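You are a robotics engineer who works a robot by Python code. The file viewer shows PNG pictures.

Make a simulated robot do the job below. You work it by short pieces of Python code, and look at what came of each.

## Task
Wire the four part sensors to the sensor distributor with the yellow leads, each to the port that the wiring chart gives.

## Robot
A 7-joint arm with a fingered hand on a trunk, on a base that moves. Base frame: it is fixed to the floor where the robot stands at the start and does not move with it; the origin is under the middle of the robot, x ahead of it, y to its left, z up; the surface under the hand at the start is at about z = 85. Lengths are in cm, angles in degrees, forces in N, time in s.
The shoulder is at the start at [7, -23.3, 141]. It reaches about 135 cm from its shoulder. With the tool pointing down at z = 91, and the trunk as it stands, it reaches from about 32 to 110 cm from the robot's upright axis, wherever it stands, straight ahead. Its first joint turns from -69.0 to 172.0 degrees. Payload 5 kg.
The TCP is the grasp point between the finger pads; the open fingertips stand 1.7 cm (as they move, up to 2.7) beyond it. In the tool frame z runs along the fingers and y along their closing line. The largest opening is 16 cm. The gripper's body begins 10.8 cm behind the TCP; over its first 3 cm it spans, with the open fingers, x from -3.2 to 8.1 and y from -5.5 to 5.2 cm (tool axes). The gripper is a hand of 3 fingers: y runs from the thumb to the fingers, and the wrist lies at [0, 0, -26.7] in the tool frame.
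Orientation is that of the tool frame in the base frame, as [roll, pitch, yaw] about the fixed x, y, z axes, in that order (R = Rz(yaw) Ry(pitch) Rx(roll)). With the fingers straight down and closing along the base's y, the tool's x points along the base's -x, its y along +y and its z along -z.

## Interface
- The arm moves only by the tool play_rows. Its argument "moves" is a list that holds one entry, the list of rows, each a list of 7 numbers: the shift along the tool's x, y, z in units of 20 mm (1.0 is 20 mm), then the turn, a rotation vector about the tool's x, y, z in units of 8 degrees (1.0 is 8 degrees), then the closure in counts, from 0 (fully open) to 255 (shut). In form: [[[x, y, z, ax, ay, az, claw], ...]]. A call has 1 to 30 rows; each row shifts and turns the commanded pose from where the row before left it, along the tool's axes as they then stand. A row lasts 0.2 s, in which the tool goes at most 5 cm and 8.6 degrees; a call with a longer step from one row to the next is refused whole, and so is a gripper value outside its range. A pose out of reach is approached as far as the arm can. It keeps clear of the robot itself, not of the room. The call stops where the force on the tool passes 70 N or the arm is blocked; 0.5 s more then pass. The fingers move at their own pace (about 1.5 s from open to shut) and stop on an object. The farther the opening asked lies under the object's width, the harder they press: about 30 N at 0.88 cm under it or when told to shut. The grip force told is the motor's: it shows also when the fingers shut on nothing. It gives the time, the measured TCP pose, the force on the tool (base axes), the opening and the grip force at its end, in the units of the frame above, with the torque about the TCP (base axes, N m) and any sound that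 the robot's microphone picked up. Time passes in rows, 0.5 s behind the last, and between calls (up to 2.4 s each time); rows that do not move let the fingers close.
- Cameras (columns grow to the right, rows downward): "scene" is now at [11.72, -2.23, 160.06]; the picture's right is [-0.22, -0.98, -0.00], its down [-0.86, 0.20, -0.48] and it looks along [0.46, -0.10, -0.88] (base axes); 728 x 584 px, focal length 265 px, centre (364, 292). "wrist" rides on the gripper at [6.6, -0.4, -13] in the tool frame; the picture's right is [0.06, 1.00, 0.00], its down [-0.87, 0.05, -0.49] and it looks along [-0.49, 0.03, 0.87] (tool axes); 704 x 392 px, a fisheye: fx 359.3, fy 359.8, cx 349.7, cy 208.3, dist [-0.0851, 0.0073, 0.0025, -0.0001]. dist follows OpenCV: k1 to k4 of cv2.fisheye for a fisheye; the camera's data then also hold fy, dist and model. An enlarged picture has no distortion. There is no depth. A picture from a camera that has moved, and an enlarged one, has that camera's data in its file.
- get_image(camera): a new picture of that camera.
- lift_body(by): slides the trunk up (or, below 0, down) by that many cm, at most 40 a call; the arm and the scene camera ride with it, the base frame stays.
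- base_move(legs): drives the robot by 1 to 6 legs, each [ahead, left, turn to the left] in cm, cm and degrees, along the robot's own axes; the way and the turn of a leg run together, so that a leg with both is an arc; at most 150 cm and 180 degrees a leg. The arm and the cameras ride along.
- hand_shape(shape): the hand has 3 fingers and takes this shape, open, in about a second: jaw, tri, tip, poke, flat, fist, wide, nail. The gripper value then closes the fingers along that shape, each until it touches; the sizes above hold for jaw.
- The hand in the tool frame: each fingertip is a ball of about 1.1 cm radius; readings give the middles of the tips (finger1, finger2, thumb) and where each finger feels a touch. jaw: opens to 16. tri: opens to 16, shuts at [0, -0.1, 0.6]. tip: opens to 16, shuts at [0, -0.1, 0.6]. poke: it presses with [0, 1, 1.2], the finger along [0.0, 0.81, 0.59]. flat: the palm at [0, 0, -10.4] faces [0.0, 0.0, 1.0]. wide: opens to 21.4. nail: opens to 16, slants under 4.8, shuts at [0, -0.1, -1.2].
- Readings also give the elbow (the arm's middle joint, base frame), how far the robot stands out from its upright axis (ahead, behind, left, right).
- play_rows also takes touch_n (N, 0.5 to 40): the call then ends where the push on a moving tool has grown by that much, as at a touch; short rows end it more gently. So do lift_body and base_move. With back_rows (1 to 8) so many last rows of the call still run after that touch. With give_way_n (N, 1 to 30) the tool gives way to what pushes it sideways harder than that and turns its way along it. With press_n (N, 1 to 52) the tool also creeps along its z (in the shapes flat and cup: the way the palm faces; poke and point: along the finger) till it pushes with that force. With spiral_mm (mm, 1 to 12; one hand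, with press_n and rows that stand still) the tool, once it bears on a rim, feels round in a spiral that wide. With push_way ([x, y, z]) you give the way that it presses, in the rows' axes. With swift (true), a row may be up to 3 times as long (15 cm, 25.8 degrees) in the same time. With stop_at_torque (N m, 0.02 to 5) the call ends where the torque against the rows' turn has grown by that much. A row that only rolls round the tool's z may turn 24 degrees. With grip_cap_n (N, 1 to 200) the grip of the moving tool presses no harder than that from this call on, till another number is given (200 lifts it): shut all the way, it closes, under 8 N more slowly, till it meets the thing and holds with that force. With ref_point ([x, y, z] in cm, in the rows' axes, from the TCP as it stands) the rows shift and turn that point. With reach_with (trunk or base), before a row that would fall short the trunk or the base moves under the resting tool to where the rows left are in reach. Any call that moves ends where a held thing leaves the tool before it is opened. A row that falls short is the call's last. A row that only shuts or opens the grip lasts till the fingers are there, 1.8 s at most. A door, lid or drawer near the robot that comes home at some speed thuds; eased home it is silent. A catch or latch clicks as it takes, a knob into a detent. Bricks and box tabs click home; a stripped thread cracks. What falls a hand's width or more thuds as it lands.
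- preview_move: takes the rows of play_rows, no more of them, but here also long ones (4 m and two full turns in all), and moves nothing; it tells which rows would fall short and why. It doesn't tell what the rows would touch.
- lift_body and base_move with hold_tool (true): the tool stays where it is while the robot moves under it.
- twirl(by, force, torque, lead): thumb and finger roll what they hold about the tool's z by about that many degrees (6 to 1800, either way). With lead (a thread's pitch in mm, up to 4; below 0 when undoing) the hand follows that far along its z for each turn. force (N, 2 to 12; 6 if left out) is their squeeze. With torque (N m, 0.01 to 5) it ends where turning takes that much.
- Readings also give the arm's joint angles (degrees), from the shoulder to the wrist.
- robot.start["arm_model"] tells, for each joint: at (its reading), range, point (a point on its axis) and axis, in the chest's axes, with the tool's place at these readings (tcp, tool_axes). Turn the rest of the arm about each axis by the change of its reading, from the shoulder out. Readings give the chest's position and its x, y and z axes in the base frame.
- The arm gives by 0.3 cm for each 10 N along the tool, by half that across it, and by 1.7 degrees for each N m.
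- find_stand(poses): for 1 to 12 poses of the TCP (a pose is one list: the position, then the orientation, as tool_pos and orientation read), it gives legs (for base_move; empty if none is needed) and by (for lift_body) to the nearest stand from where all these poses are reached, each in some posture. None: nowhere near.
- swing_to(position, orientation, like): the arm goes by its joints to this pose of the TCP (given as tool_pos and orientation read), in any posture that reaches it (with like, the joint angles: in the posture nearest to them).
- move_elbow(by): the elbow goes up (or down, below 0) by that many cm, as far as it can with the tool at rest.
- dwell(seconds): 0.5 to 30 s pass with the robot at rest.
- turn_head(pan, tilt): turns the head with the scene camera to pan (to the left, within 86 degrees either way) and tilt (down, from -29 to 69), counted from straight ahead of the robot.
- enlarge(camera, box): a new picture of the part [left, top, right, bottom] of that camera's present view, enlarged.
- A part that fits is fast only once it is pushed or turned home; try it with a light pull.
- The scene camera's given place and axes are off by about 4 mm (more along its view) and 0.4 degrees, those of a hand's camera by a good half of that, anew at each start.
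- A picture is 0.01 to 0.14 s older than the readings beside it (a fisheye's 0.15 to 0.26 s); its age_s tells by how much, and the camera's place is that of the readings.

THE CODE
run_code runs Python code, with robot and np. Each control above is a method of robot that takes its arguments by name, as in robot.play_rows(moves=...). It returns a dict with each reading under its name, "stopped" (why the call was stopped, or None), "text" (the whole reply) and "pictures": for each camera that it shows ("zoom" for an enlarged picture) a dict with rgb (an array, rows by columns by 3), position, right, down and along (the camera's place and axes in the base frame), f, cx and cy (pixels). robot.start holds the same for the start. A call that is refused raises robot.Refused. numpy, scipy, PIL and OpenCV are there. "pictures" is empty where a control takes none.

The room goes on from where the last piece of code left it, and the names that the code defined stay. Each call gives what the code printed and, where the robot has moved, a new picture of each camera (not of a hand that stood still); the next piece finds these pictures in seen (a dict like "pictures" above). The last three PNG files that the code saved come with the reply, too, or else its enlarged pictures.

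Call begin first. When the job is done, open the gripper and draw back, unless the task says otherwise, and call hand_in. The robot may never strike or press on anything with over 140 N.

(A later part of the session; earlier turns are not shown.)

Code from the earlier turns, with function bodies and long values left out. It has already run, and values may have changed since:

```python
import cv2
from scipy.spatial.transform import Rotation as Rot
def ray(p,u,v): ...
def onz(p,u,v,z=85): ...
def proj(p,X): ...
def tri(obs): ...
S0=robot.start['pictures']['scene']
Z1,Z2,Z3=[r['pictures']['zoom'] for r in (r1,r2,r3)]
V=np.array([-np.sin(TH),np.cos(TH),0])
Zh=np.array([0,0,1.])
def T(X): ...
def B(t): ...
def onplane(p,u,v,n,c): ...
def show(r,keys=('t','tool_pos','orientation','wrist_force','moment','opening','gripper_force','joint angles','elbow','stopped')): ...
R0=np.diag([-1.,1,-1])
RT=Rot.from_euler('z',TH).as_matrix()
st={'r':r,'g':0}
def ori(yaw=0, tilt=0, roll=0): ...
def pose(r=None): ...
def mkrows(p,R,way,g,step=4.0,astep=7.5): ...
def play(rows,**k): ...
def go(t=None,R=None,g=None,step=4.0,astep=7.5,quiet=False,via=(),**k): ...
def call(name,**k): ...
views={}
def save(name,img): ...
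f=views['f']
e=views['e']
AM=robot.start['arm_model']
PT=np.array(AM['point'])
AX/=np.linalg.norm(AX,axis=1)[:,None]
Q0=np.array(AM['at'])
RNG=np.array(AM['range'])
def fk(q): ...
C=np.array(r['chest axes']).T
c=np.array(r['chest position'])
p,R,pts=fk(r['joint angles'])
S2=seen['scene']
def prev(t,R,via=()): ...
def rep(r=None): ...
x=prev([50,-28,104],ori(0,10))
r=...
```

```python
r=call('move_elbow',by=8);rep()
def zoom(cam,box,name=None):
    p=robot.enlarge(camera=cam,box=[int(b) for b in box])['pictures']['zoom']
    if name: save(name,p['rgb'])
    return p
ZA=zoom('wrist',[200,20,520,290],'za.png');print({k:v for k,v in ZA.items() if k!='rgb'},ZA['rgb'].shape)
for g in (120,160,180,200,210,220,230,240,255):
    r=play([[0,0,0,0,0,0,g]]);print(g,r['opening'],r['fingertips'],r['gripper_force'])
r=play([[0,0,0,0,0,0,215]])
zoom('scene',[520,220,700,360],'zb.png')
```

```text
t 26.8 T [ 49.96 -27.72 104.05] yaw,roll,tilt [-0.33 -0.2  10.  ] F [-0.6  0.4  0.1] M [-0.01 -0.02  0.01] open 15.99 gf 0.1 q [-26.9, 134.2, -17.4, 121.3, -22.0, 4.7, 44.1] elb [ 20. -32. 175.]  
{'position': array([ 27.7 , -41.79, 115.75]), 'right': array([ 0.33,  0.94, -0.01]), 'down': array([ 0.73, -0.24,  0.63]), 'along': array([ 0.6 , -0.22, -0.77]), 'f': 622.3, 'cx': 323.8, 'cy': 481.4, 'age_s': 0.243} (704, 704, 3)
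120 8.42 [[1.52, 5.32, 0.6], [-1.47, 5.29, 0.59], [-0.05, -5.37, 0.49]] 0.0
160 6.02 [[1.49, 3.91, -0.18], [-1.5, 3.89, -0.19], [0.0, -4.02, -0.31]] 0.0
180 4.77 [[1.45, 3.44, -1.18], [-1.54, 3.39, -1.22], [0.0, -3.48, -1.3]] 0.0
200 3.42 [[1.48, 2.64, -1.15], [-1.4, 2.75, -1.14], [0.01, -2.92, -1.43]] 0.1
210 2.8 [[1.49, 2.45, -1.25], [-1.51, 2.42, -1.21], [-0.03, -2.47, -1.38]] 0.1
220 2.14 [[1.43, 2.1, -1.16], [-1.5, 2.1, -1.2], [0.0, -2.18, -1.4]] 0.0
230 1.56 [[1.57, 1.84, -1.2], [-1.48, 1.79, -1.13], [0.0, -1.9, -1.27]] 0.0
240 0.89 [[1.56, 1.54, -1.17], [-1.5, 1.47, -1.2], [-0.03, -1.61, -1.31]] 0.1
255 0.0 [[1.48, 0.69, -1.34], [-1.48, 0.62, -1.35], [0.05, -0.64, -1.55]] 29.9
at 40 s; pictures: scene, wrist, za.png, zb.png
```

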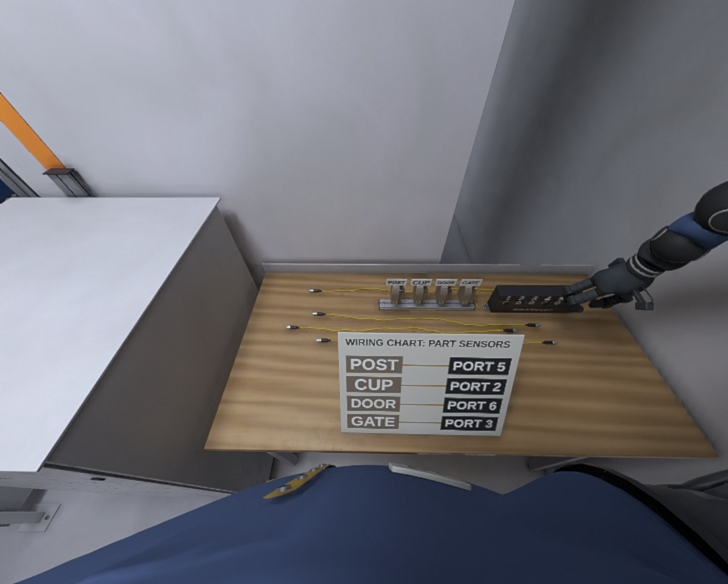

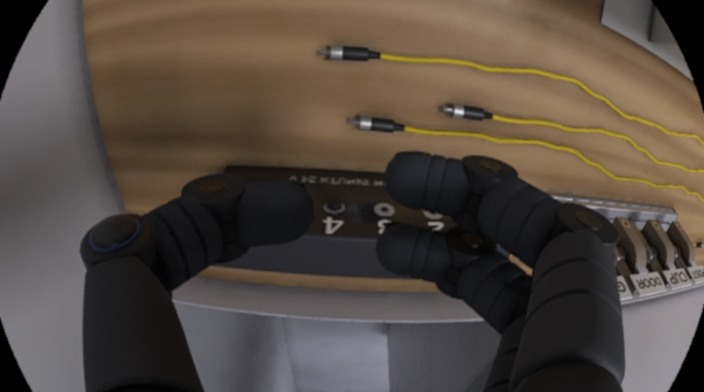

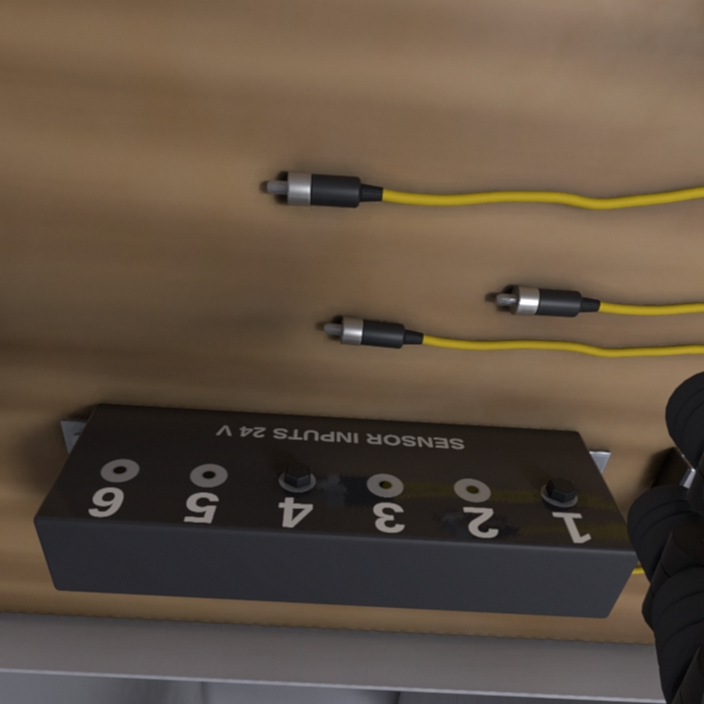

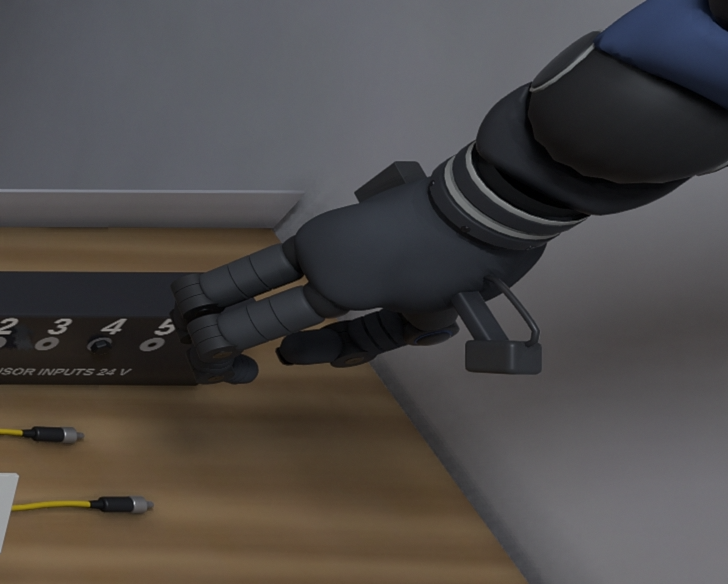

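```python
r=play([[0,0,0,0,0,0,0]])
go([53,-29,99],ori(0,25))
ZB=zoom('wrist',[170,60,530,300],'zb.png')
go([52,-20,118],ori(0,0))
go([55,22,128],ori(0,25))
ims=[]
for sh in ('nail','tip','tri','jaw'):
    call('hand_shape',shape=sh);st['g']=0
    for g in (200,232):
        r=play([[0,0,0,0,0,0,g]]);print(sh,g,r['opening'],r['fingertips'],r['gripper_force'])
    s=robot.get_image(camera='scene')['pictures']['scene'];u,v=proj(s,pose()[0])
    ims.append(cv2.resize(zoom('scene',[u-55,v-75,u+75,v+30])['rgb'],(520,420)))
    ims.append(cv2.resize(robot.get_image(camera='wrist')['pictures']['wrist']['rgb'],(754,420)))
    r=play([[0,0,0,0,0,0,255]]);print(sh,255,r['opening'],r['fingertips'],r['gripper_force'])
def gam(im,g=0.6): return (255*(im/255.)**g).astype(np.uint8)
save('sh1.png',gam(np.vstack([np.hstack(ims[0:2]),np.hstack(ims[2:4])])))
save('sh2.png',gam(np.vstack([np.hstack(ims[4:6]),np.hstack(ims[6:8])])))
```

```text
t 41.9 T [ 52.89 -28.81  99.08] yaw,roll,tilt [ 0.54  0.09 24.9 ] F [-0.9 -0.7  0.5] M [0.01 0.   0.  ] open 15.99 gf 0.1 q [-27.3, 124.2, -20.1, 121.8, -12.1, -11.3, 34.7] elb [ 17. -38. 168.]  
t 43.5 T [ 51.94 -20.43 117.9 ] yaw,roll,tilt [-0.2  0.1  0.2] F [ 0.91 -0.38 -0.1 ] M [-0.    0.01  0.02] open 15.99 gf 0.0 q [-20.8, 134.0, 2.2, 120.2, -48.2, 22.8, 49.0] elb [ 17. -32. 178.]  
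t 47.1 T [ 55.08  22.34 128.11] yaw,roll,tilt [-0.06  0.09 24.9 ] F [-0.03 -0.45  0.  ] M [-0.01  0.01  0.03] open 15.99 gf 0.1 q [-51.4, 147.4, 72.7, 135.5, -75.4, 1.0, 101.5] elb [ 39. -18. 173.]  
nail 200 3.54 [[1.51, 2.79, -1.22], [-1.6, 2.81, -1.18], [0.0, -3.03, -1.27]] 0.1
nail 232 1.34 [[1.46, 1.6, -1.23], [-1.49, 1.68, -1.18], [0.01, -1.69, -1.39]] 0.0
nail 255 0.0 [[1.45, 0.5, -1.3], [-1.47, 0.49, -1.31], [0.05, -0.57, -1.48]] 29.7
tip 200 3.52 [[1.47, 2.71, 0.55], [-1.48, 2.73, 0.6], [-0.03, -2.89, 0.54]] 0.1
tip 232 1.37 [[1.55, 1.73, 0.58], [-1.46, 1.69, 0.59], [0.04, -1.77, 0.43]] 0.0
tip 255 0.0 [[1.51, 0.33, 0.5], [-1.54, 0.45, 0.5], [0.0, -0.72, 0.3]] 30.4
tri 200 3.46 [[1.52, 2.69, 0.62], [-1.44, 2.79, 0.6], [-0.01, -2.81, 0.49]] 0.1
tri 232 1.45 [[1.57, 1.84, 0.55], [-1.36, 1.85, 0.62], [-0.01, -1.84, 0.42]] 0.1
tri 255 0.0 [[1.52, 0.36, 0.37], [-1.39, 0.25, 0.41], [-0.05, -0.49, 0.2]] 30.0
jaw 200 3.28 [[1.5, 2.81, 0.66], [-1.52, 2.74, 0.59], [0.03, -2.86, 0.55]] 0.0
jaw 232 1.33 [[1.55, 1.82, 0.63], [-1.5, 1.81, 0.71], [0.08, -1.87, 0.47]] 0.1
jaw 255 0.01 [[1.51, 0.63, 0.46], [-1.5, 0.53, 0.63], [0.06, -0.47, 0.43]] 30.4
at 73 s; pictures: scene, wrist, zb.png, sh1.png, sh2.png
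```

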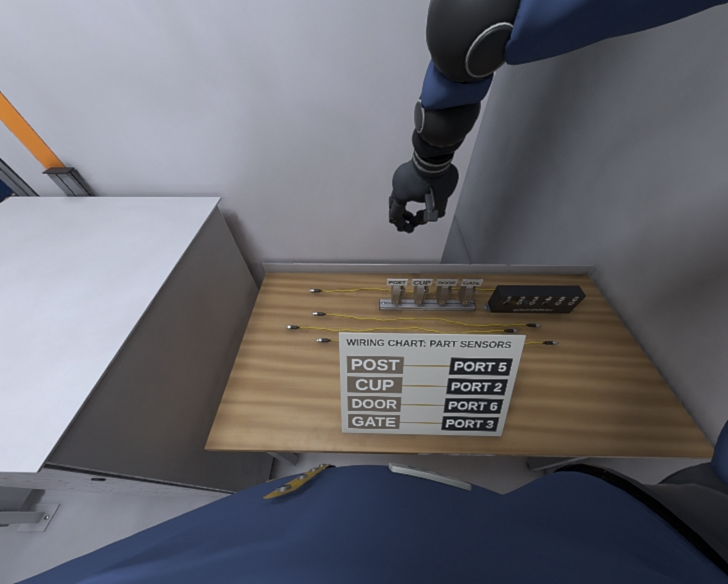

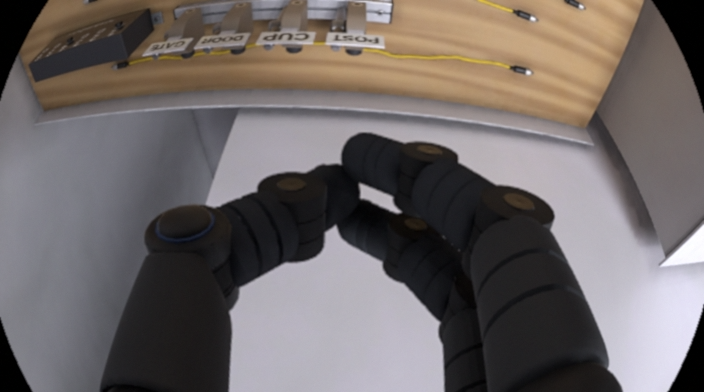

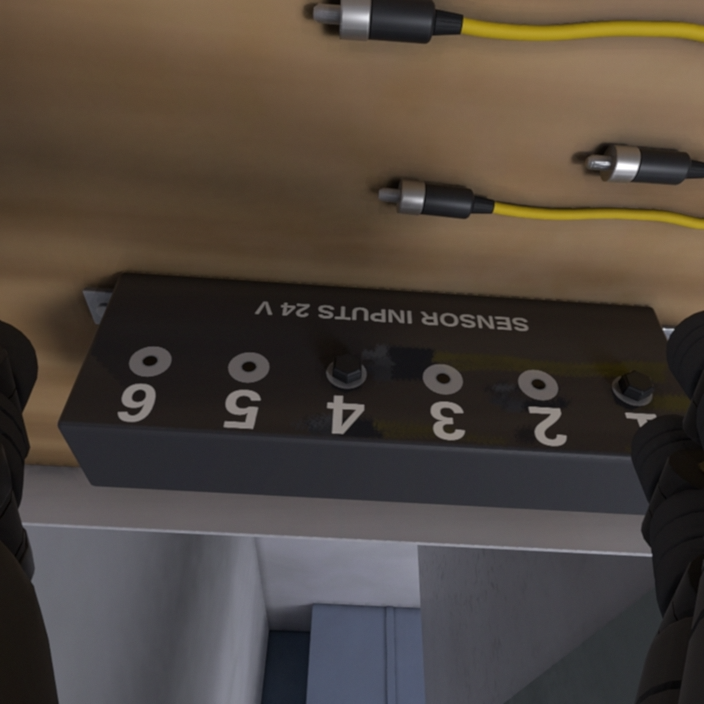

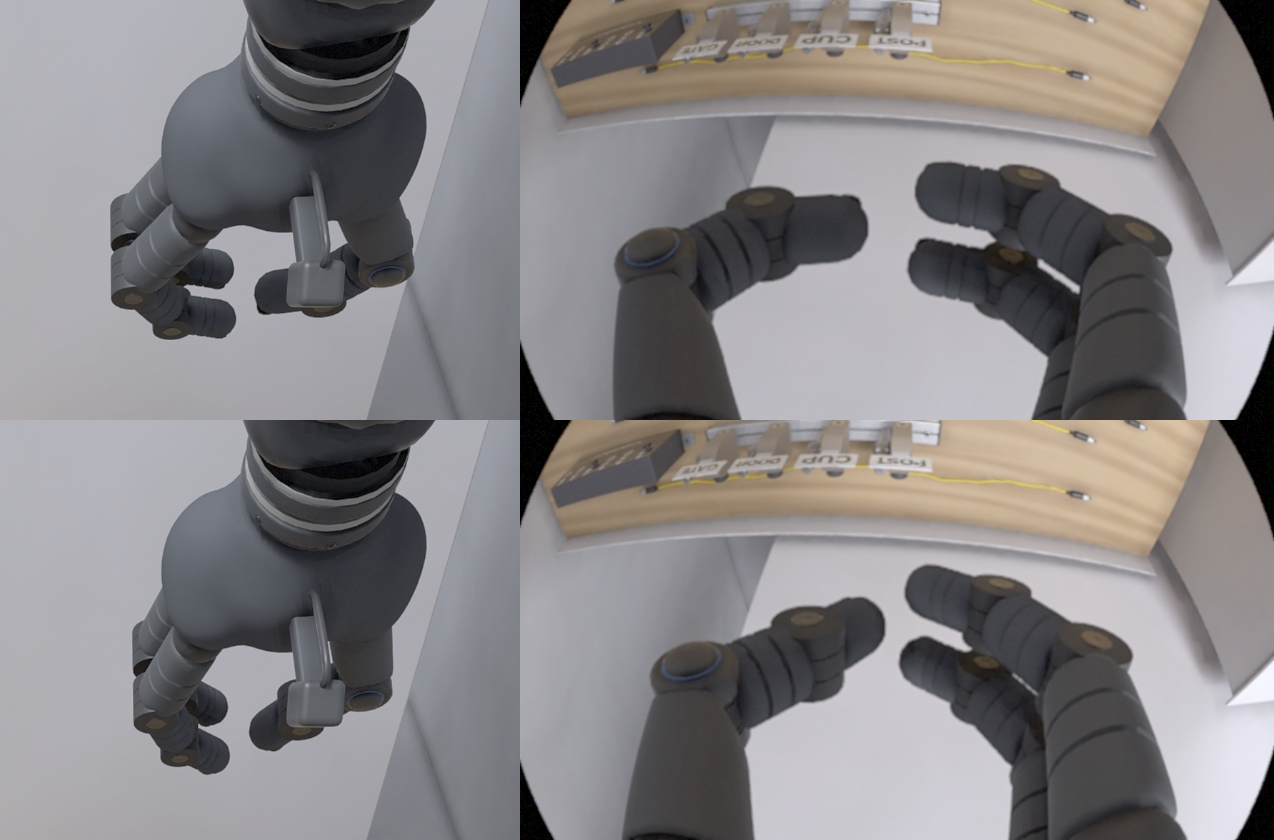

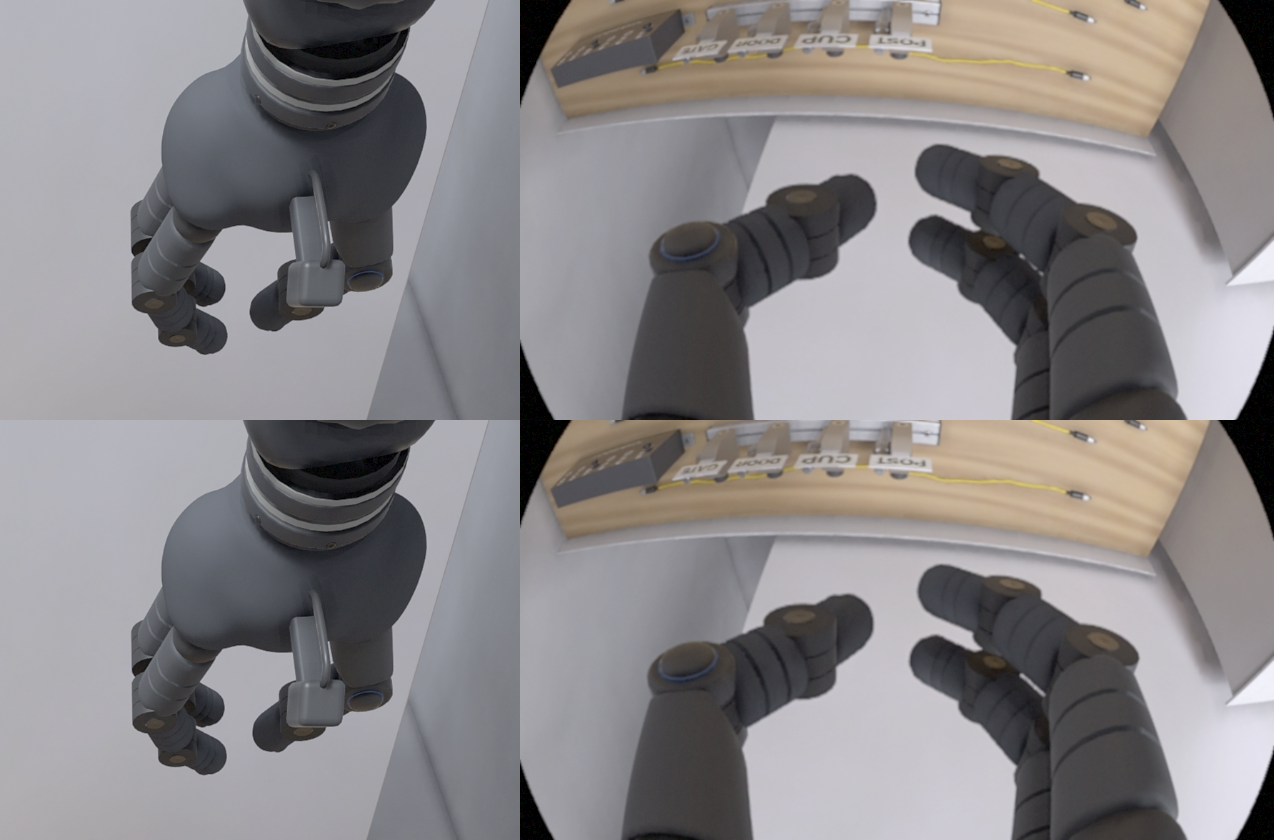

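```python
def intool(p,r=None):
    P,R=pose(r);q=dict(p);q['position']=R.T@(p['position']-P)
    for k in('right','down','along'): q[k]=R.T@p[k]
    return q
WT=intool(seen['wrist']);print({k:WT[k] for k in('position','right','down','along')})
X=np.array([1.,0,0])
for n,uv,x in [('f1 dist',(459,154),2.7),('f1 mid',(540,205),2.8),('f1 mid outer',(572,213),2.8),('th dist',(267,184),1.3),('th mid',(161.5,224),1.5),('th outer',(123,235),1.3),('f1 tip',(400,160),1.55),('th tip',(303,190),0.08),
   ('nail f1 dist',(475,163),2.7),('nail f1 mid',(578,217),2.8),('nail outer',(608,225),2.8),('nail th dist',(226,188),1.3),('nail th mid',(125,230),1.5)]:
    print(n,onplane(WT,*uv,X,x))
pa={6:(120,470),5:(209,475),3:(385,485),2:(472,490)};pb={6:(150,361),5:(249,367),3:(443,379),2:(538,385)}
ps={2:(231,238),3:(312,250),5:(479,273),6:(562,285)}
for k in pa:
    Xx,e=tri([(ZA,*pa[k]),(ZB,*pb[k])]);X2,e2=tri([(ZA,*pa[k]),(ZB,*pb[k]),(Z2,*ps[k])]);print(k,T(Xx),e,T(X2),e2)
for n,uv in dict(tip=(267,187),ring0=(288,188),ring1=(311,189),end=(360,192),relief=(383,194),s1=(335,175),s2=(335,206)).items(): print(n,T(onz(ZA,*uv,85.72)))
print('box foot',[T(onz(ZA,*uv)) for uv in[(98,405),(579,431)]],[T(onz(ZB,*uv)) for uv in[(120,273),(652,307)]])
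print('A tip',T(tri([(ZA,325,329),(ZB,379,195)])[0]),'B tip',T(tri([(ZA,497,299),(ZB,586,162)])[0]),'C tip',T(tri([(ZA,267,187),(ZB,314,14)])[0]))
```

```text
{'position': array([  6.63,  -0.39, -12.78]), 'right': array([0.06, 1.  , 0.  ]), 'down': array([-0.87,  0.06, -0.49]), 'along': array([-0.49,  0.03,  0.87])}
f1 dist [ 2.7   3.62 -1.53]
f1 mid [ 2.8   5.07 -5.17]
f1 mid outer [ 2.8  6.1 -5.5]
th dist [ 1.3  -2.91 -1.97]
th mid [ 1.5  -5.44 -5.21]
th outer [ 1.3  -6.71 -5.69]
f1 tip [1.55 1.89 0.36]
th tip [ 0.08 -1.91  0.13]
nail f1 dist [ 2.7   3.99 -2.25]
nail f1 mid [ 2.8   6.21 -5.71]
nail outer [ 2.8   7.31 -6.07]
nail th dist [ 1.3  -4.28 -2.42]
nail th mid [ 1.5  -6.55 -5.7 ]
6 [ 61.23 -37.39  91.71] [0.03 0.03] [ 59.22 -36.67  93.7 ] [0.3  0.31 0.28]
5 [ 61.27 -33.03  91.68] [0. 0.] [ 59.37 -32.7   93.55] [0.3  0.24 0.17]
3 [ 61.46 -24.23  91.52] [0.03 0.03] [ 59.99 -24.56  92.87] [0.29 0.13 0.18]
2 [ 61.58 -19.77  91.43] [0.05 0.05] [ 60.19 -20.36  92.69] [0.28 0.14 0.18]
tip [ 49.23 -30.64  85.72]
ring0 [ 49.22 -29.69  85.72]
ring1 [ 49.2  -28.65  85.72]
end [ 49.19 -26.44  85.72]
relief [ 49.21 -25.39  85.72]
s1 [ 48.55 -27.61  85.72]
s2 [ 49.86 -27.52  85.72]
box foot [array([ 61.91, -40.58,  85.  ]), array([ 61.86, -12.15,  85.  ])] [array([ 62.3 , -40.69,  85.  ]), array([ 62.21, -12.27,  85.  ])]
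A tip [ 55.49 -27.72  86.72] B tip [ 54.02 -19.14  85.41] C tip [ 48.65 -30.47  88.05]
at 73 s; pictures: none, as the robot has not moved
```

```python
import time;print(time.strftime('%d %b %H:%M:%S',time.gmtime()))
def safe_go(t,R,via=(),**k):
    p,Rc=pose();way=[(B(a),b) for a,b in via]+[(B(t),R)]
    rows=mkrows(p,Rc,way,st['g'],6,10)
    if len(rows)>30: rows=mkrows(p,Rc,way,st['g'],12,25)
    x=robot.preview_move(moves=[rows])['text']
    if not x.startswith('every row'):
        raise RuntimeError(x)
    r=go(t,R,via=via,**k)
    if r['stopped'] and 'touch_n' not in k: raise RuntimeError(r['text'])
    return r
def wpic():
    robot.dwell(seconds=0.5) if False else None
    return robot.get_image(camera='wrist')['pictures']['wrist']
def zat(t,half=100,name=None,cam='wrist'):
    w=robot.get_image(camera=cam)['pictures'][cam];u,v=proj(w,B(t));H,Wd=w['rgb'].shape[:2]
    u=np.clip(u,half,Wd-half);v=np.clip(v,half,H-half)
    return zoom(cam,[u-half,v-half,u+half,v+half],name)
play([[0,0,0,0,0,0,0]])
SV=[]
for v in (24,10,-4):
    safe_go([53,v,106],ori(0,12))
    SV.append(zat([62,10+0.25*(v-10),92],185,f'sv{v}.png'))
```

```text
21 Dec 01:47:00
Traceback (most recent call last):
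  File "code14", line 23, in <module>
    safe_go([53,v,106],ori(0,12))
    ~~~~~~~^^^^^^^^^^^^^^^^^^^^^^
  File "code14", line 9, in safe_go
    raise RuntimeError(x)
RuntimeError: would fall short: row 2, 3, 4 (row 2: joint 1, 2 at its end (1 is at the shoulder); short by 1.1 cm and 1.0 degrees; another posture of the arm reaches the last pose; with reach_with the robot looks for a place from which the rows are in reach)
fingertips at the last pose, as now bent (base frame): [[60.3, 10.8, 104.6], [63.0, 9.6, 105.1], [54.7, -6.7, 105.0]]
at 76 s; pictures: scene, wrist
```

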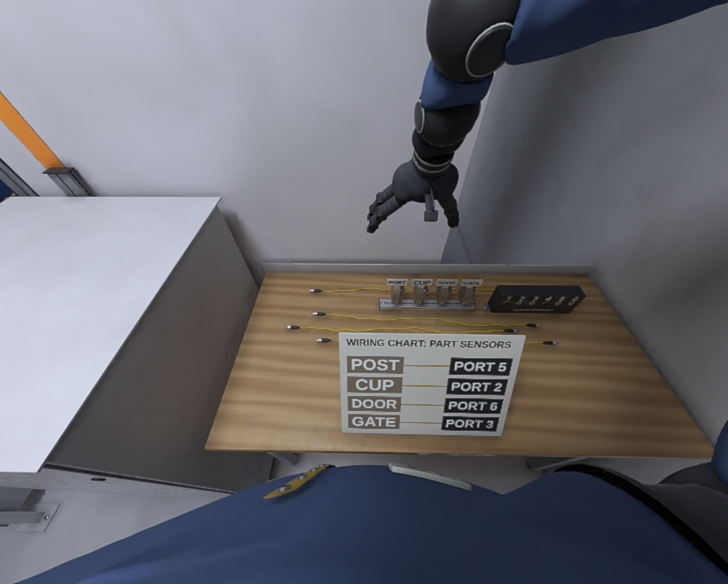

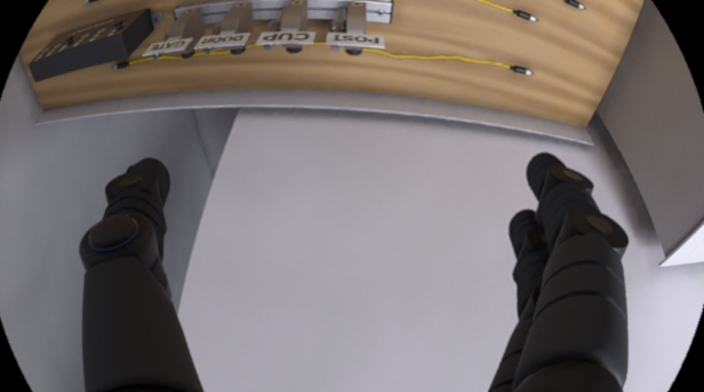

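```python
from scipy.optimize import least_squares
def chest(r=None):
    r=r or st['r'];return np.array(r['chest position']),np.array(r['chest axes']).T
def postures(t,R,dc=(0,0,0),n=40,seed=0):
    c,C=chest();c=c+B(dc);pt=C.T@(B(t)-c);Rt=C.T@R;rng=np.random.default_rng(seed);out=[]
    def f(q):
        p,Rq,_=fk(q);return np.r_[p-pt,30*Rot.from_matrix(Rq.T@Rt).as_rotvec()]
    for i in range(n):
        s=least_squares(f,rng.uniform(RNG[:,0]+5,RNG[:,1]-5),bounds=(RNG[:,0],RNG[:,1]),max_nfev=60)
        if s.cost<0.01:
            out.append((s.x,T(C@fk(s.x)[2][3]+c),np.minimum(s.x-RNG[:,0],RNG[:,1]-s.x).min()))
    return sorted(out,key=lambda a:a[0][0])
for t,R in [([58,22,92],ori(0,0)),([49,48,87],ori(90,0)),([58,-37,92],ori(0,0))]:
    print(t)
    for q,e,m in postures(t,R,n=25): print('  ',q.round(0),e.round(0),round(m))
```

```text
[58, 22, 92]
   [  85.   33. -103.  111.  -77.   -9.   78.] [ 49. -18. 138.] 7
   [  86.   33. -104.  111.  -76.   -9.   78.] [ 49. -18. 139.] 8
   [  94.   30. -116.  112.  -67.   -5.   80.] [ 50. -16. 145.] 17
   [ 104.   25. -129.  113.  -54.   -1.   83.] [ 51. -12. 153.] 18
[49, 48, 87]
   [ 75.   7. -97. 102. -84. -16.   6.] [ 54.   6. 128.] 0
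   [ 76.   7. -99. 103. -83. -16.   6.] [ 54.   6. 129.] 1
   [ 77.   7. -99. 103. -82. -15.   6.] [ 54.   6. 129.] 2
   [  77.    7. -100.  103.  -81.  -15.    6.] [ 54.   6. 130.] 3
   [  78.    7. -101.  103.  -80.  -14.    7.] [ 54.   7. 131.] 4
   [  81.    6. -105.  103.  -77.  -12.    8.] [ 55.   7. 133.] 7
   [ 108.  -11. -138.  107.  -37.    4.   22.] [ 52.  22. 157.] 9
[58, -37, 92]
   [-57. 147. -21.  95.   1.  22.  53.] [ 40. -23. 165.] 0
   [ 54.  73. -61.  87. -84.  -9.  11.] [ 16. -44. 133.] 0
   [ 57.  74. -65.  88. -83.  -8.  12.] [ 16. -44. 134.] 1
   [ 80.   0.  96.  87.  84. -10.  93.] [ 55.   5. 133.] 0
   [81.  1. 97. 88. 83. -9. 92.] [ 55.   5. 134.] 1
   [ 94.   4. 113.  90.  66.   3.  86.] [ 55.   2. 145.] 18
   [ 96.   5. 117.  91.  63.   6.  85.] [ 55.   1. 147.] 21
at 76 s; pictures: none, as the robot has not moved
```

```python
def xyline(p,u,v):
    o,d=ray(p,u,v);o=T(o)[:2];d=T(d)[:2];return o,d/np.linalg.norm(d)
(o1,d1),(o2,d2)=xyline(S0,417,105),xyline(S2,478,131)
s=np.linalg.solve(np.c_[d1,-d2],o2-o1);print('machine corner',o1+d1*s[0])
def branch(t,R,q3,dc=(0,0,0),q0=(100,30,-130,110,-50,0,60)):
    c,C=chest();c=c+B(dc);pt=C.T@(B(t)-c);Rt=C.T@R
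    def f(q):
        p,Rq,_=fk(q);return np.r_[p-pt,30*Rot.from_matrix(Rq.T@Rt).as_rotvec(),q[2]-q3]
    s=least_squares(f,np.array(q0,float));return s.x,T(C@fk(s.x)[2][3]+c),s.cost
for t,R in [([58,22,92],ori(0,0)),([58,-3,92],ori(0,0)),([49,48,87],ori(90,0)),([55,57,87],ori(90,0)),([72,51,87],ori(90,0)),([58,-37,92],ori(0,0)),([49,-27,87],ori(-90,0)),([72,-21,87],ori(-90,0)),([55,10,130],ori(0,0))]:
    for q3 in(-120,-140):
        q,e,cst=branch(t,R,q3);print(t,q.round(0),e.round(0),round(cst,3))
```

```text
machine corner [82.72  1.77]
[58, 22, 92] [  97.   29. -120.  112.  -63.   -4.   81.] [ 50. -15. 148.] 0.0
[58, 22, 92] [ 110.   19. -140.  113.  -44.    2.   87.] [ 51.  -7. 159.] 0.0
[58, -3, 92] [  97.   54. -120.  112.  -66.   -5.   56.] [ 35. -34. 146.] 0.0
[58, -3, 92] [ 110.   47. -140.  113.  -53.   -0.   60.] [ 38. -30. 154.] 0.0
[49, 48, 87] [  94.    1. -120.  105.  -60.   -4.   13.] [ 56.  12. 144.] 0.0
[49, 48, 87] [ 109.  -12. -140.  107.  -34.    4.   23.] [ 52.  24. 158.] 0.0
[55, 57, 87] [  94.   -8. -120.   90.  -59.    3.    8.] [ 55.  20. 144.] 0.0
[55, 57, 87] [ 108.  -19. -140.   93.  -34.   14.   22.] [ 50.  30. 156.] 0.0
[72, 51, 87] [  91.   -4. -120.   71.  -62.   11.  -12.] [ 55.  17. 142.] 0.0
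[72, 51, 87] [ 101.  -11. -140.   75.  -41.   23.    2.] [ 53.  23. 151.] 0.0
[58, -37, 92] [  98.   73. -120.   90.  -68.    2.   17.] [ 19. -44. 144.] 0.0
[58, -37, 92] [ 112.   70. -140.   91.  -60.    7.   20.] [ 21. -43. 148.] 0.0
[49, -27, 87] [  93.   77. -120.  107.  -64.   -7.  119.] [ 15. -45. 142.] 0.0
[49, -27, 87] [ 109.   74. -140.  108.  -58.   -5.  121.] [ 18. -44. 146.] 0.0
[72, -21, 87] [  92.   53. -120.   81.  -62.    6.  120.] [ 36. -34. 142.] 0.0
[72, -21, 87] [ 102.   48. -140.   83.  -50.   13.  126.] [ 39. -31. 149.] 0.0
[55, 10, 130] [ 135.   42. -120.  122.  -75.   29.   75.] [ 32. -26. 173.] 0.0
[55, 10, 130] [ 148.   34. -140.  123.  -56.   33.   78.] [ 27. -20. 182.] 0.0
at 76 s; pictures: none, as the robot has not moved
```

```python
r=call('base_move',legs=[[0,11.5,0]]);rep();print(T([*r['robot x, y, heading'][:2],0]),r['robot x, y, heading'])
r=call('lift_body',by=10);rep()
t=[52,22,138];R=ori(0,10)
q,e,cst=branch(t,R,-130);print(q,e,cst)
r=call('swing_to',position=B(t).tolist(),orientation=Rot.from_matrix(R).as_euler('xyz',degrees=True).tolist(),like=q.tolist());rep();print(r['text'])
```

```text
t 78.3 T [ 55.    33.15 128.35] yaw,roll,tilt [-0.14 -0.09 25.  ] F [0.  0.  0.2] M [0.05 0.03 0.  ] open 16.01 gf 0.1 q [-51.9, 147.2, 73.5, 135.5, -76.2, 1.1, 101.5] elb [ 39.  -8. 172.]  
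[-8.29 43.28  0.  ] [8.83, 43.17, -22.5]
t 80.0 T [ 54.95  32.87 138.26] yaw,roll,tilt [-0.14 -0.09 24.9 ] F [-0.62  0.72  0.3 ] M [ 0.01  0.   -0.03] open 16.01 gf 0.0 q [-52.0, 147.3, 73.6, 135.5, -76.2, 1.2, 101.5] elb [ 38.  -7. 183.]  
[ 144.53   40.7  -130.    133.02  -62.18   18.26   85.32] [ 27.24 -14.35 187.68] 2.0075228225984058e-19
Traceback (most recent call last):
  File "code17", line 6, in <module>
    r=call('swing_to',position=B(t).tolist(),orientation=Rot.from_matrix(R).as_euler('xyz',degrees=True).tolist(),like=q.tolist());rep();print(r['text'])
  File "code5", line 38, in call
    r=getattr(robot,name)(**k)
Refused: it found no way there; nothing moved
at 80 s; pictures: scene, wrist
```

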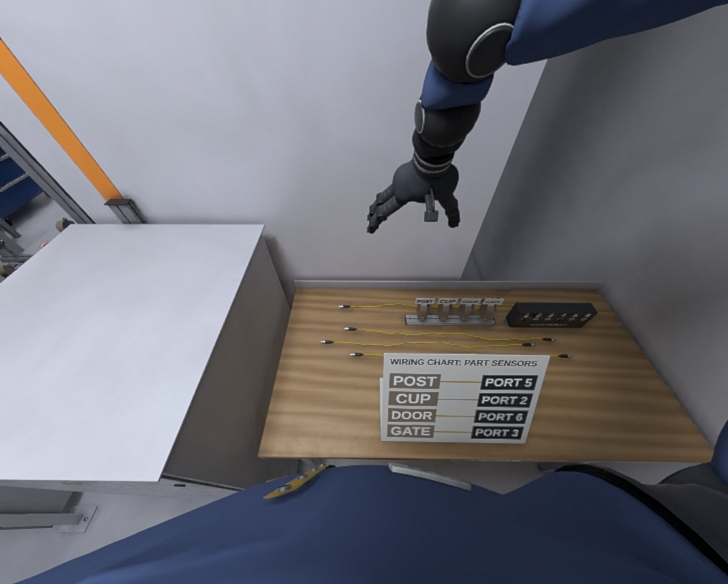

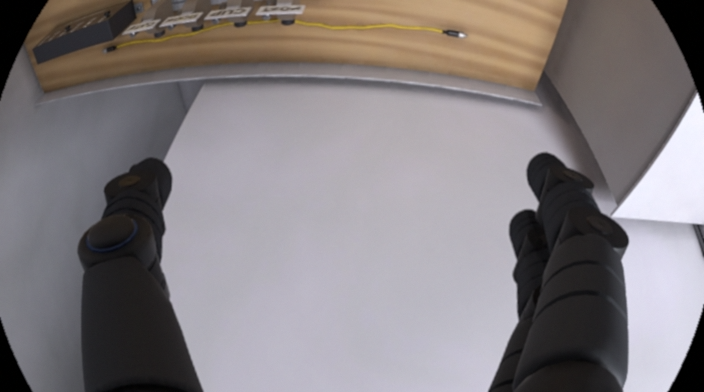

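```python
safe_go([50,-8,130],ori(0,15))
r=call('move_elbow',by=-12);rep()
```

```text
t 82.8 T [ 49.78  -7.82 129.81] yaw,roll,tilt [-0.15  0.19 15.2 ] F [-0.23  0.55  0.1 ] M [-0.01  0.02 -0.02] open 16.01 gf 0.1 q [-29.2, 100.8, 40.0, 130.1, -81.4, 2.6, 47.8] elb [  8. -35. 163.]  
t 83.4 T [ 49.85  -7.89 129.85] yaw,roll,tilt [-0.  0. 15.] F [-0.38  0.39  1.1 ] M [0.06 0.02 0.02] open 16.01 gf 0.0 q [-32.0, 100.4, 43.3, 130.1, -82.5, 2.3, 47.8] elb [  8. -35. 162.]
at 83 s; pictures: scene, wrist
```

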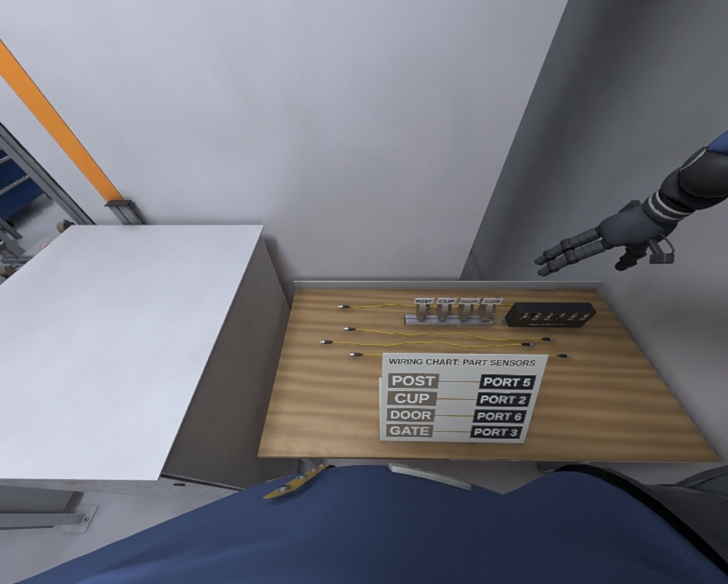

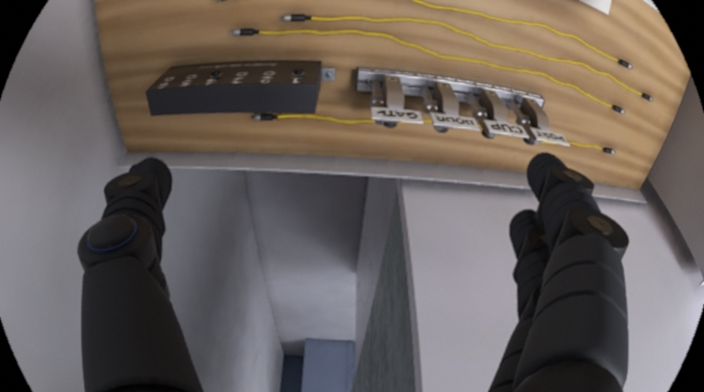

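```python
t=[52,-4,124];R=ori(0,10)
q,e,cst=branch(t,R,-130);print(q,e,cst)
q0=np.array(st['r']['joint angles']);c,C=chest();pts=[]
for s in np.linspace(0,1,9):
    p,_,P=fk(q0+(q-q0)*s);pts.append(T(C@p+c));print(pts[-1],T(C@P[3]+c))
if min(p[2] for p in pts)>117:
    r=call('swing_to',position=B(t).tolist(),orientation=Rot.from_matrix(R).as_euler('xyz',degrees=True).tolist(),like=q.tolist());rep()
```

```text
[ 131.41   73.29 -130.    126.57  -77.17    1.15   50.49] [ 15.04 -33.27 163.61] 1.4240559912997309e-28
[ 49.56  -7.17 130.21] [  8.29 -35.11 162.19]
[ 47.61 -10.09 128.58] [  4.33 -35.91 160.25]
[ 46.57 -10.43 126.05] [  2.43 -36.39 156.97]
[ 46.74  -8.52 123.46] [  2.88 -36.5  153.59]
[ 47.83  -5.29 121.53] [  5.36 -36.26 151.32]
[ 49.3   -2.03 120.62] [  9.01 -35.72 151.07]
[ 50.69  -0.09 120.74] [ 12.65 -34.98 153.26]
[ 51.7   -0.56 121.85] [ 15.02 -34.13 157.69]
[ 52.  -4. 124.] [ 15.04 -33.27 163.61]
t 96.5 T [ 52.05  -4.08 123.91] yaw,roll,tilt [-0.15  0.3   9.8 ] F [ 0.08 -0.18 -0.2 ] M [ 0.02 -0.01 -0.01] open 16.01 gf 0.0 q [125.6, 74.2, -122.4, 127.2, -79.9, 0.8, 51.3] elb [ 15. -34. 162.]
at 97 s; pictures: scene, wrist
```

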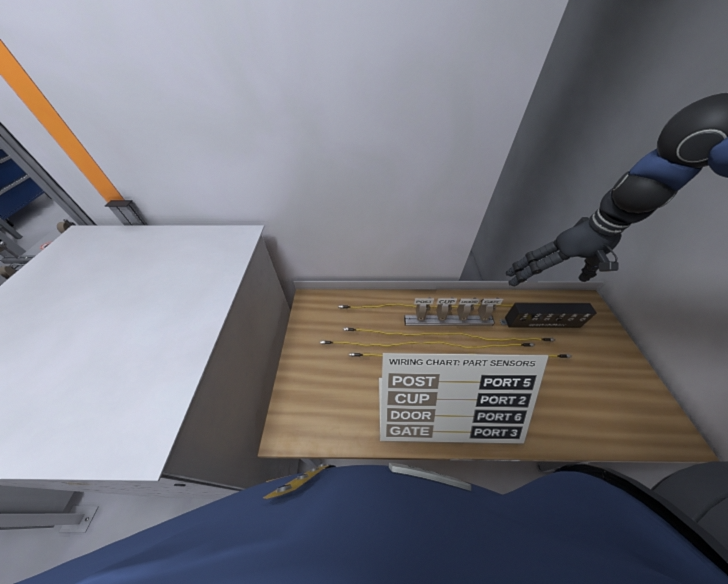

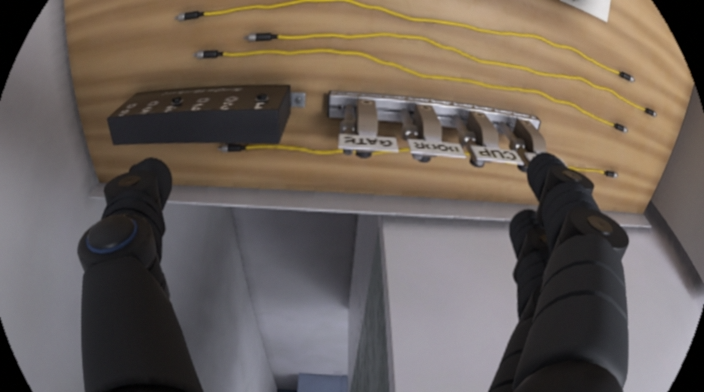

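```python
SV=[];PV=[]
for v in (24,10,-4):
    safe_go([53,v,105],ori(0,12))
    SV.append(zat([62,10+0.25*(v-10),92],185,f'sv{v}.png'))
for v in (-17,-29,-39):
    safe_go([53,v,102],ori(0,15))
    PV.append(zat([62,-28+0.2*(v+28),91],185))
```

```text
t 99.4 T [ 52.93  24.15 104.89] yaw,roll,tilt [ 0.24 -0.29 12.  ] F [ 0.45 -0.03  0.5 ] M [-0.02  0.   -0.03] open 16.01 gf 0.0 q [102.1, 38.9, -124.5, 128.7, -62.4, -20.9, 84.6] elb [ 44. -13. 160.]  
t 101.4 T [ 52.77   9.52 105.06] yaw,roll,tilt [-0.22 -0.1  11.9 ] F [ 0.37  0.15 -0.7 ] M [0.01 0.   0.  ] open 16.01 gf 0.1 q [102.4, 58.5, -124.0, 128.2, -62.6, -20.1, 65.1] elb [ 31. -26. 158.]  
t 102.8 T [ 53.05  -3.93 104.99] yaw,roll,tilt [-0.14  0.29 12.1 ] F [ 0.56 -0.31  0.4 ] M [ 0.   -0.01 -0.02] open 16.01 gf 0.2 q [101.5, 73.6, -120.7, 122.5, -62.8, -16.5, 45.1] elb [ 18. -33. 155.]  
t 104.0 T [ 53.12 -17.15 101.94] yaw,roll,tilt [ 0.25  0.19 14.9 ] F [ 0.04 -0.09  0.9 ] M [-0.02  0.01  0.01] open 16.01 gf 0.0 q [99.7, 83.7, -121.3, 113.5, -56.0, -14.4, 25.4] elb [  9. -36. 153.]  
t 105.1 T [ 53.12 -28.42 102.28] yaw,roll,tilt [ 0.05 -0.19 15.2 ] F [ 0.44  0.51 -0.3 ] M [0.01 0.03 0.01] open 16.01 gf 0.1 q [98.0, 88.5, -117.6, 103.7, -56.1, -8.5, 12.9] elb [  4. -36. 152.]  
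t 106.1 T [ 52.65 -39.29 101.78] yaw,roll,tilt [ 0.13  0.1  15.  ] F [-0.12 -0.48 -0.1 ] M [ 0.02 -0.   -0.02] open 16.01 gf 0.0 q [95.2, 89.8, -114.8, 91.8, -55.3, -1.4, 1.6] elb [  3. -36. 152.]
at 106 s; pictures: scene, wrist, sv24.png, sv10.png, sv-4.png
```

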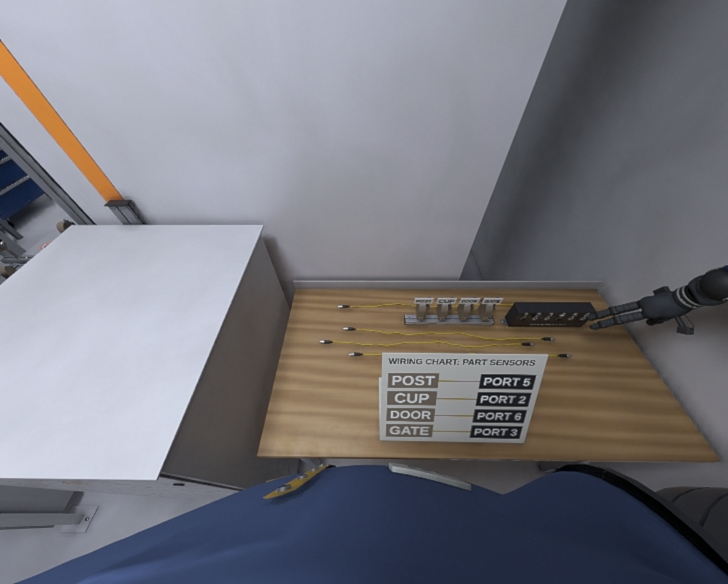

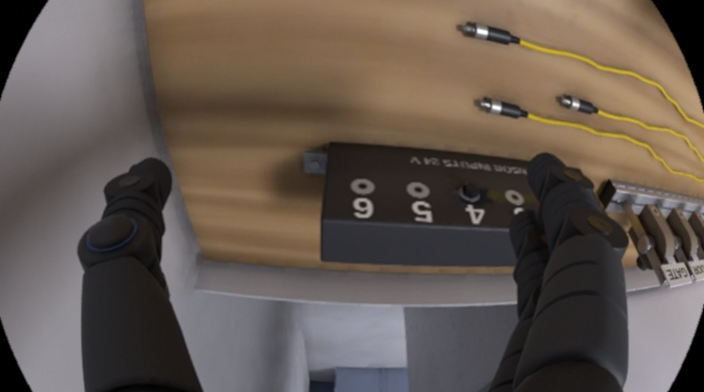

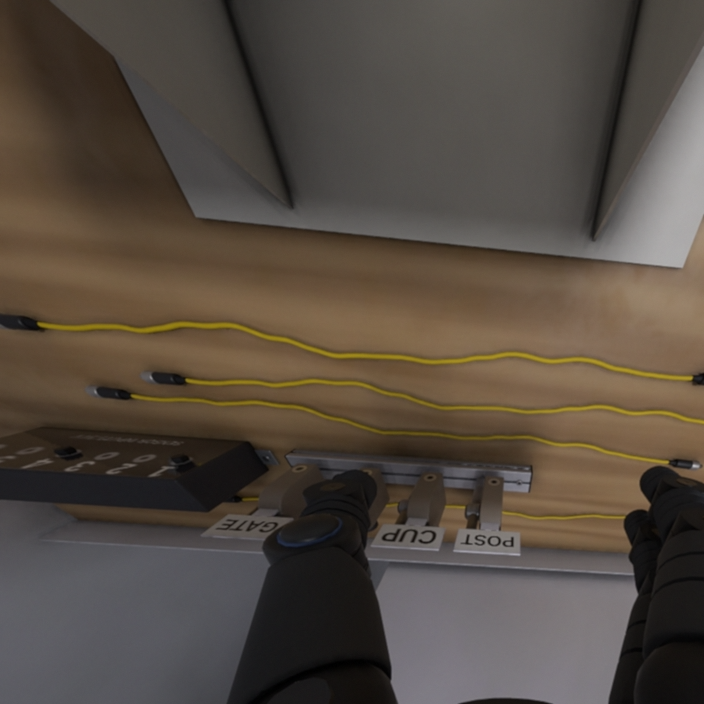

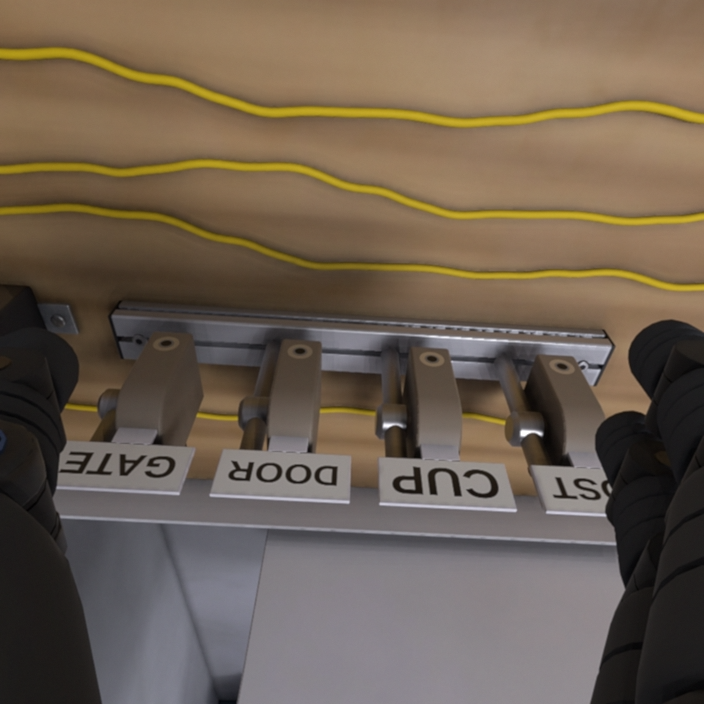

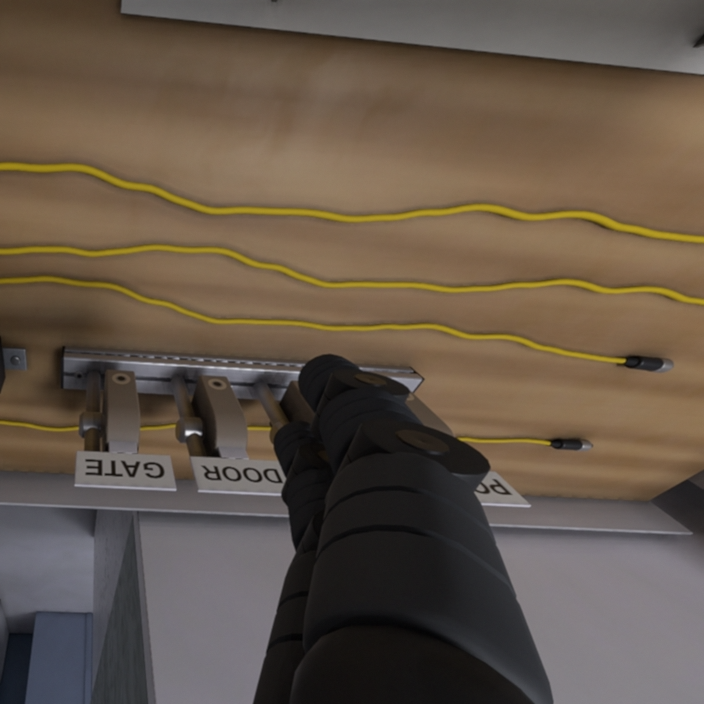

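```python
def projN(p,Xs):
    Xs=np.asarray(Xs,float).reshape(-1,3)-p['position'];c=np.c_[Xs@p['right'],Xs@p['down'],Xs@p['along']]
    if p.get('model')=='fisheye':
        K=np.array([[p['f'],0,p['cx']],[0,p['fy'],p['cy']],[0,0,1.]])
        return cv2.fisheye.projectPoints(c.reshape(-1,1,3),np.zeros(3),np.zeros(3),K,np.array(p['dist'],float))[0][:,0]
    return np.c_[p['cx']+p['f']*c[:,0]/c[:,2],p['cy']+p['f']*c[:,1]/c[:,2]]
def warp(p,c,ex,ey,w,h,res):
    xs=np.arange(-w/2,w/2+1e-6,res);ys=np.arange(-h/2,h/2+1e-6,res);gx,gy=np.meshgrid(xs,ys)
    uv=projN(p,c+gx[...,None]*ex+gy[...,None]*ey).reshape(*gx.shape,2).astype(np.float32)
    return cv2.remap(p['rgb'],uv[...,0]-0.5,uv[...,1]-0.5,cv2.INTER_LINEAR)
def ringfind(p,t,ro=0.9,ri=0.32,win=3.6):
    res=0.02;im=warp(p,B(t),-V,-Zh,win,win,res);g=im.astype(np.float32).mean(2)
    n=int((ro+0.15)/res);yy,xx=np.mgrid[-n:n+1,-n:n+1]*res;rr=np.hypot(xx,yy)
    tp=cv2.GaussianBlur(np.where(rr<ri,-0.5,np.where(rr<ro,1.,0)).astype(np.float32),(0,0),3)
    m=cv2.matchTemplate(g,tp,cv2.TM_CCOEFF_NORMED);_,sc,_,(x,y)=cv2.minMaxLoc(m)
    Xw=B(t)-V*((x+n)*res-win/2)-Zh*((y+n)*res-win/2)
    im=im.copy();cv2.circle(im,(x+n,y+n),int(ro/res),(255,0,0),1);cv2.circle(im,(x+n,y+n),2,(0,255,0),-1)
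    return proj(p,Xw),sc,im,T(Xw)
man={'POST':[(0,495,483),(1,562,367)],'CUP':[(0,430,478),(1,432,359)],'DOOR':[(1,300,351),(2,217,384)],'GATE':[(0,300,470),(1,166,343),(2,121,378)]}
SOCK={};tiles=[]
for k,o in man.items():
    Xx,e=tri([(SV[i],u,v) for i,u,v in o]);obs=[]
    for i,u,v in o:
        uv,sc,im,_=ringfind(SV[i],T(Xx),0.7,0.3,2.8);obs.append((SV[i],*uv));tiles.append(cv2.resize(im,(150,150)))
    X2,e2=tri(obs);SOCK[k]=T(X2);print(k,T(Xx),e,T(X2),e2)
t2=[]
for k,v in {2:-20,3:-24.4,5:-33.2,6:-37.6}.items():
    obs=[]
    for p in PV:
        uv,sc,im,tt=ringfind(p,[61.8,v,91.1],0.9,0.32,4.4);t2.append(cv2.resize(im,(150,150)));print('  ',k,round(sc,2),tt)
        if sc>0.7: obs.append((p,*uv))
    if len(obs)>1: X2,e2=tri(obs);SOCK[k]=T(X2);print(k,T(X2),e2)
save('t1.png',np.vstack([np.hstack(tiles[:9]),np.hstack(t2[:9]),np.hstack(t2[3:])]))
```

```text
POST [61.29 22.74 91.68] [0.23 0.23] [61.09 22.63 91.85] [0.18 0.18]
CUP [61.13 14.67 91.78] [0.2 0.2] [61.12 14.68 91.75] [0.17 0.17]
DOOR [61.32  6.63 91.19] [0.05 0.05] [61.29  6.64 91.24] [0.04 0.04]
GATE [61.32 -1.48 91.36] [0.3  0.19 0.12] [61.27 -1.46 91.41] [0.19 0.14 0.05]
   2 0.94 [ 61.8  -20.5   90.56]
   2 0.95 [ 61.8  -20.02  90.88]
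   2 0.39 [ 61.8  -19.04  90.68]
2 [ 60.99 -20.36  91.7 ] [0.1 0.1]
   3 0.92 [ 61.8  -25.12  90.52]
   3 0.94 [ 61.8  -24.56  90.82]
   3 0.94 [ 61.8  -24.    90.92]
3 [ 60.89 -24.72  91.84] [0.14 0.06 0.09]
   5 0.29 [ 61.8  -32.04  89.94]
   5 0.94 [ 61.8  -33.76  90.74]
   5 0.95 [ 61.8  -33.18  90.88]
5 [ 60.86 -33.5   91.93] [0.03 0.03]
   6 0.61 [ 61.8  -38.76  90.42]
   6 0.94 [ 61.8  -38.38  90.7 ]
   6 0.95 [ 61.8  -37.76  90.88]
6 [ 60.83 -37.85  91.95] [0.04 0.04]
at 106 s; pictures: t1.png
```

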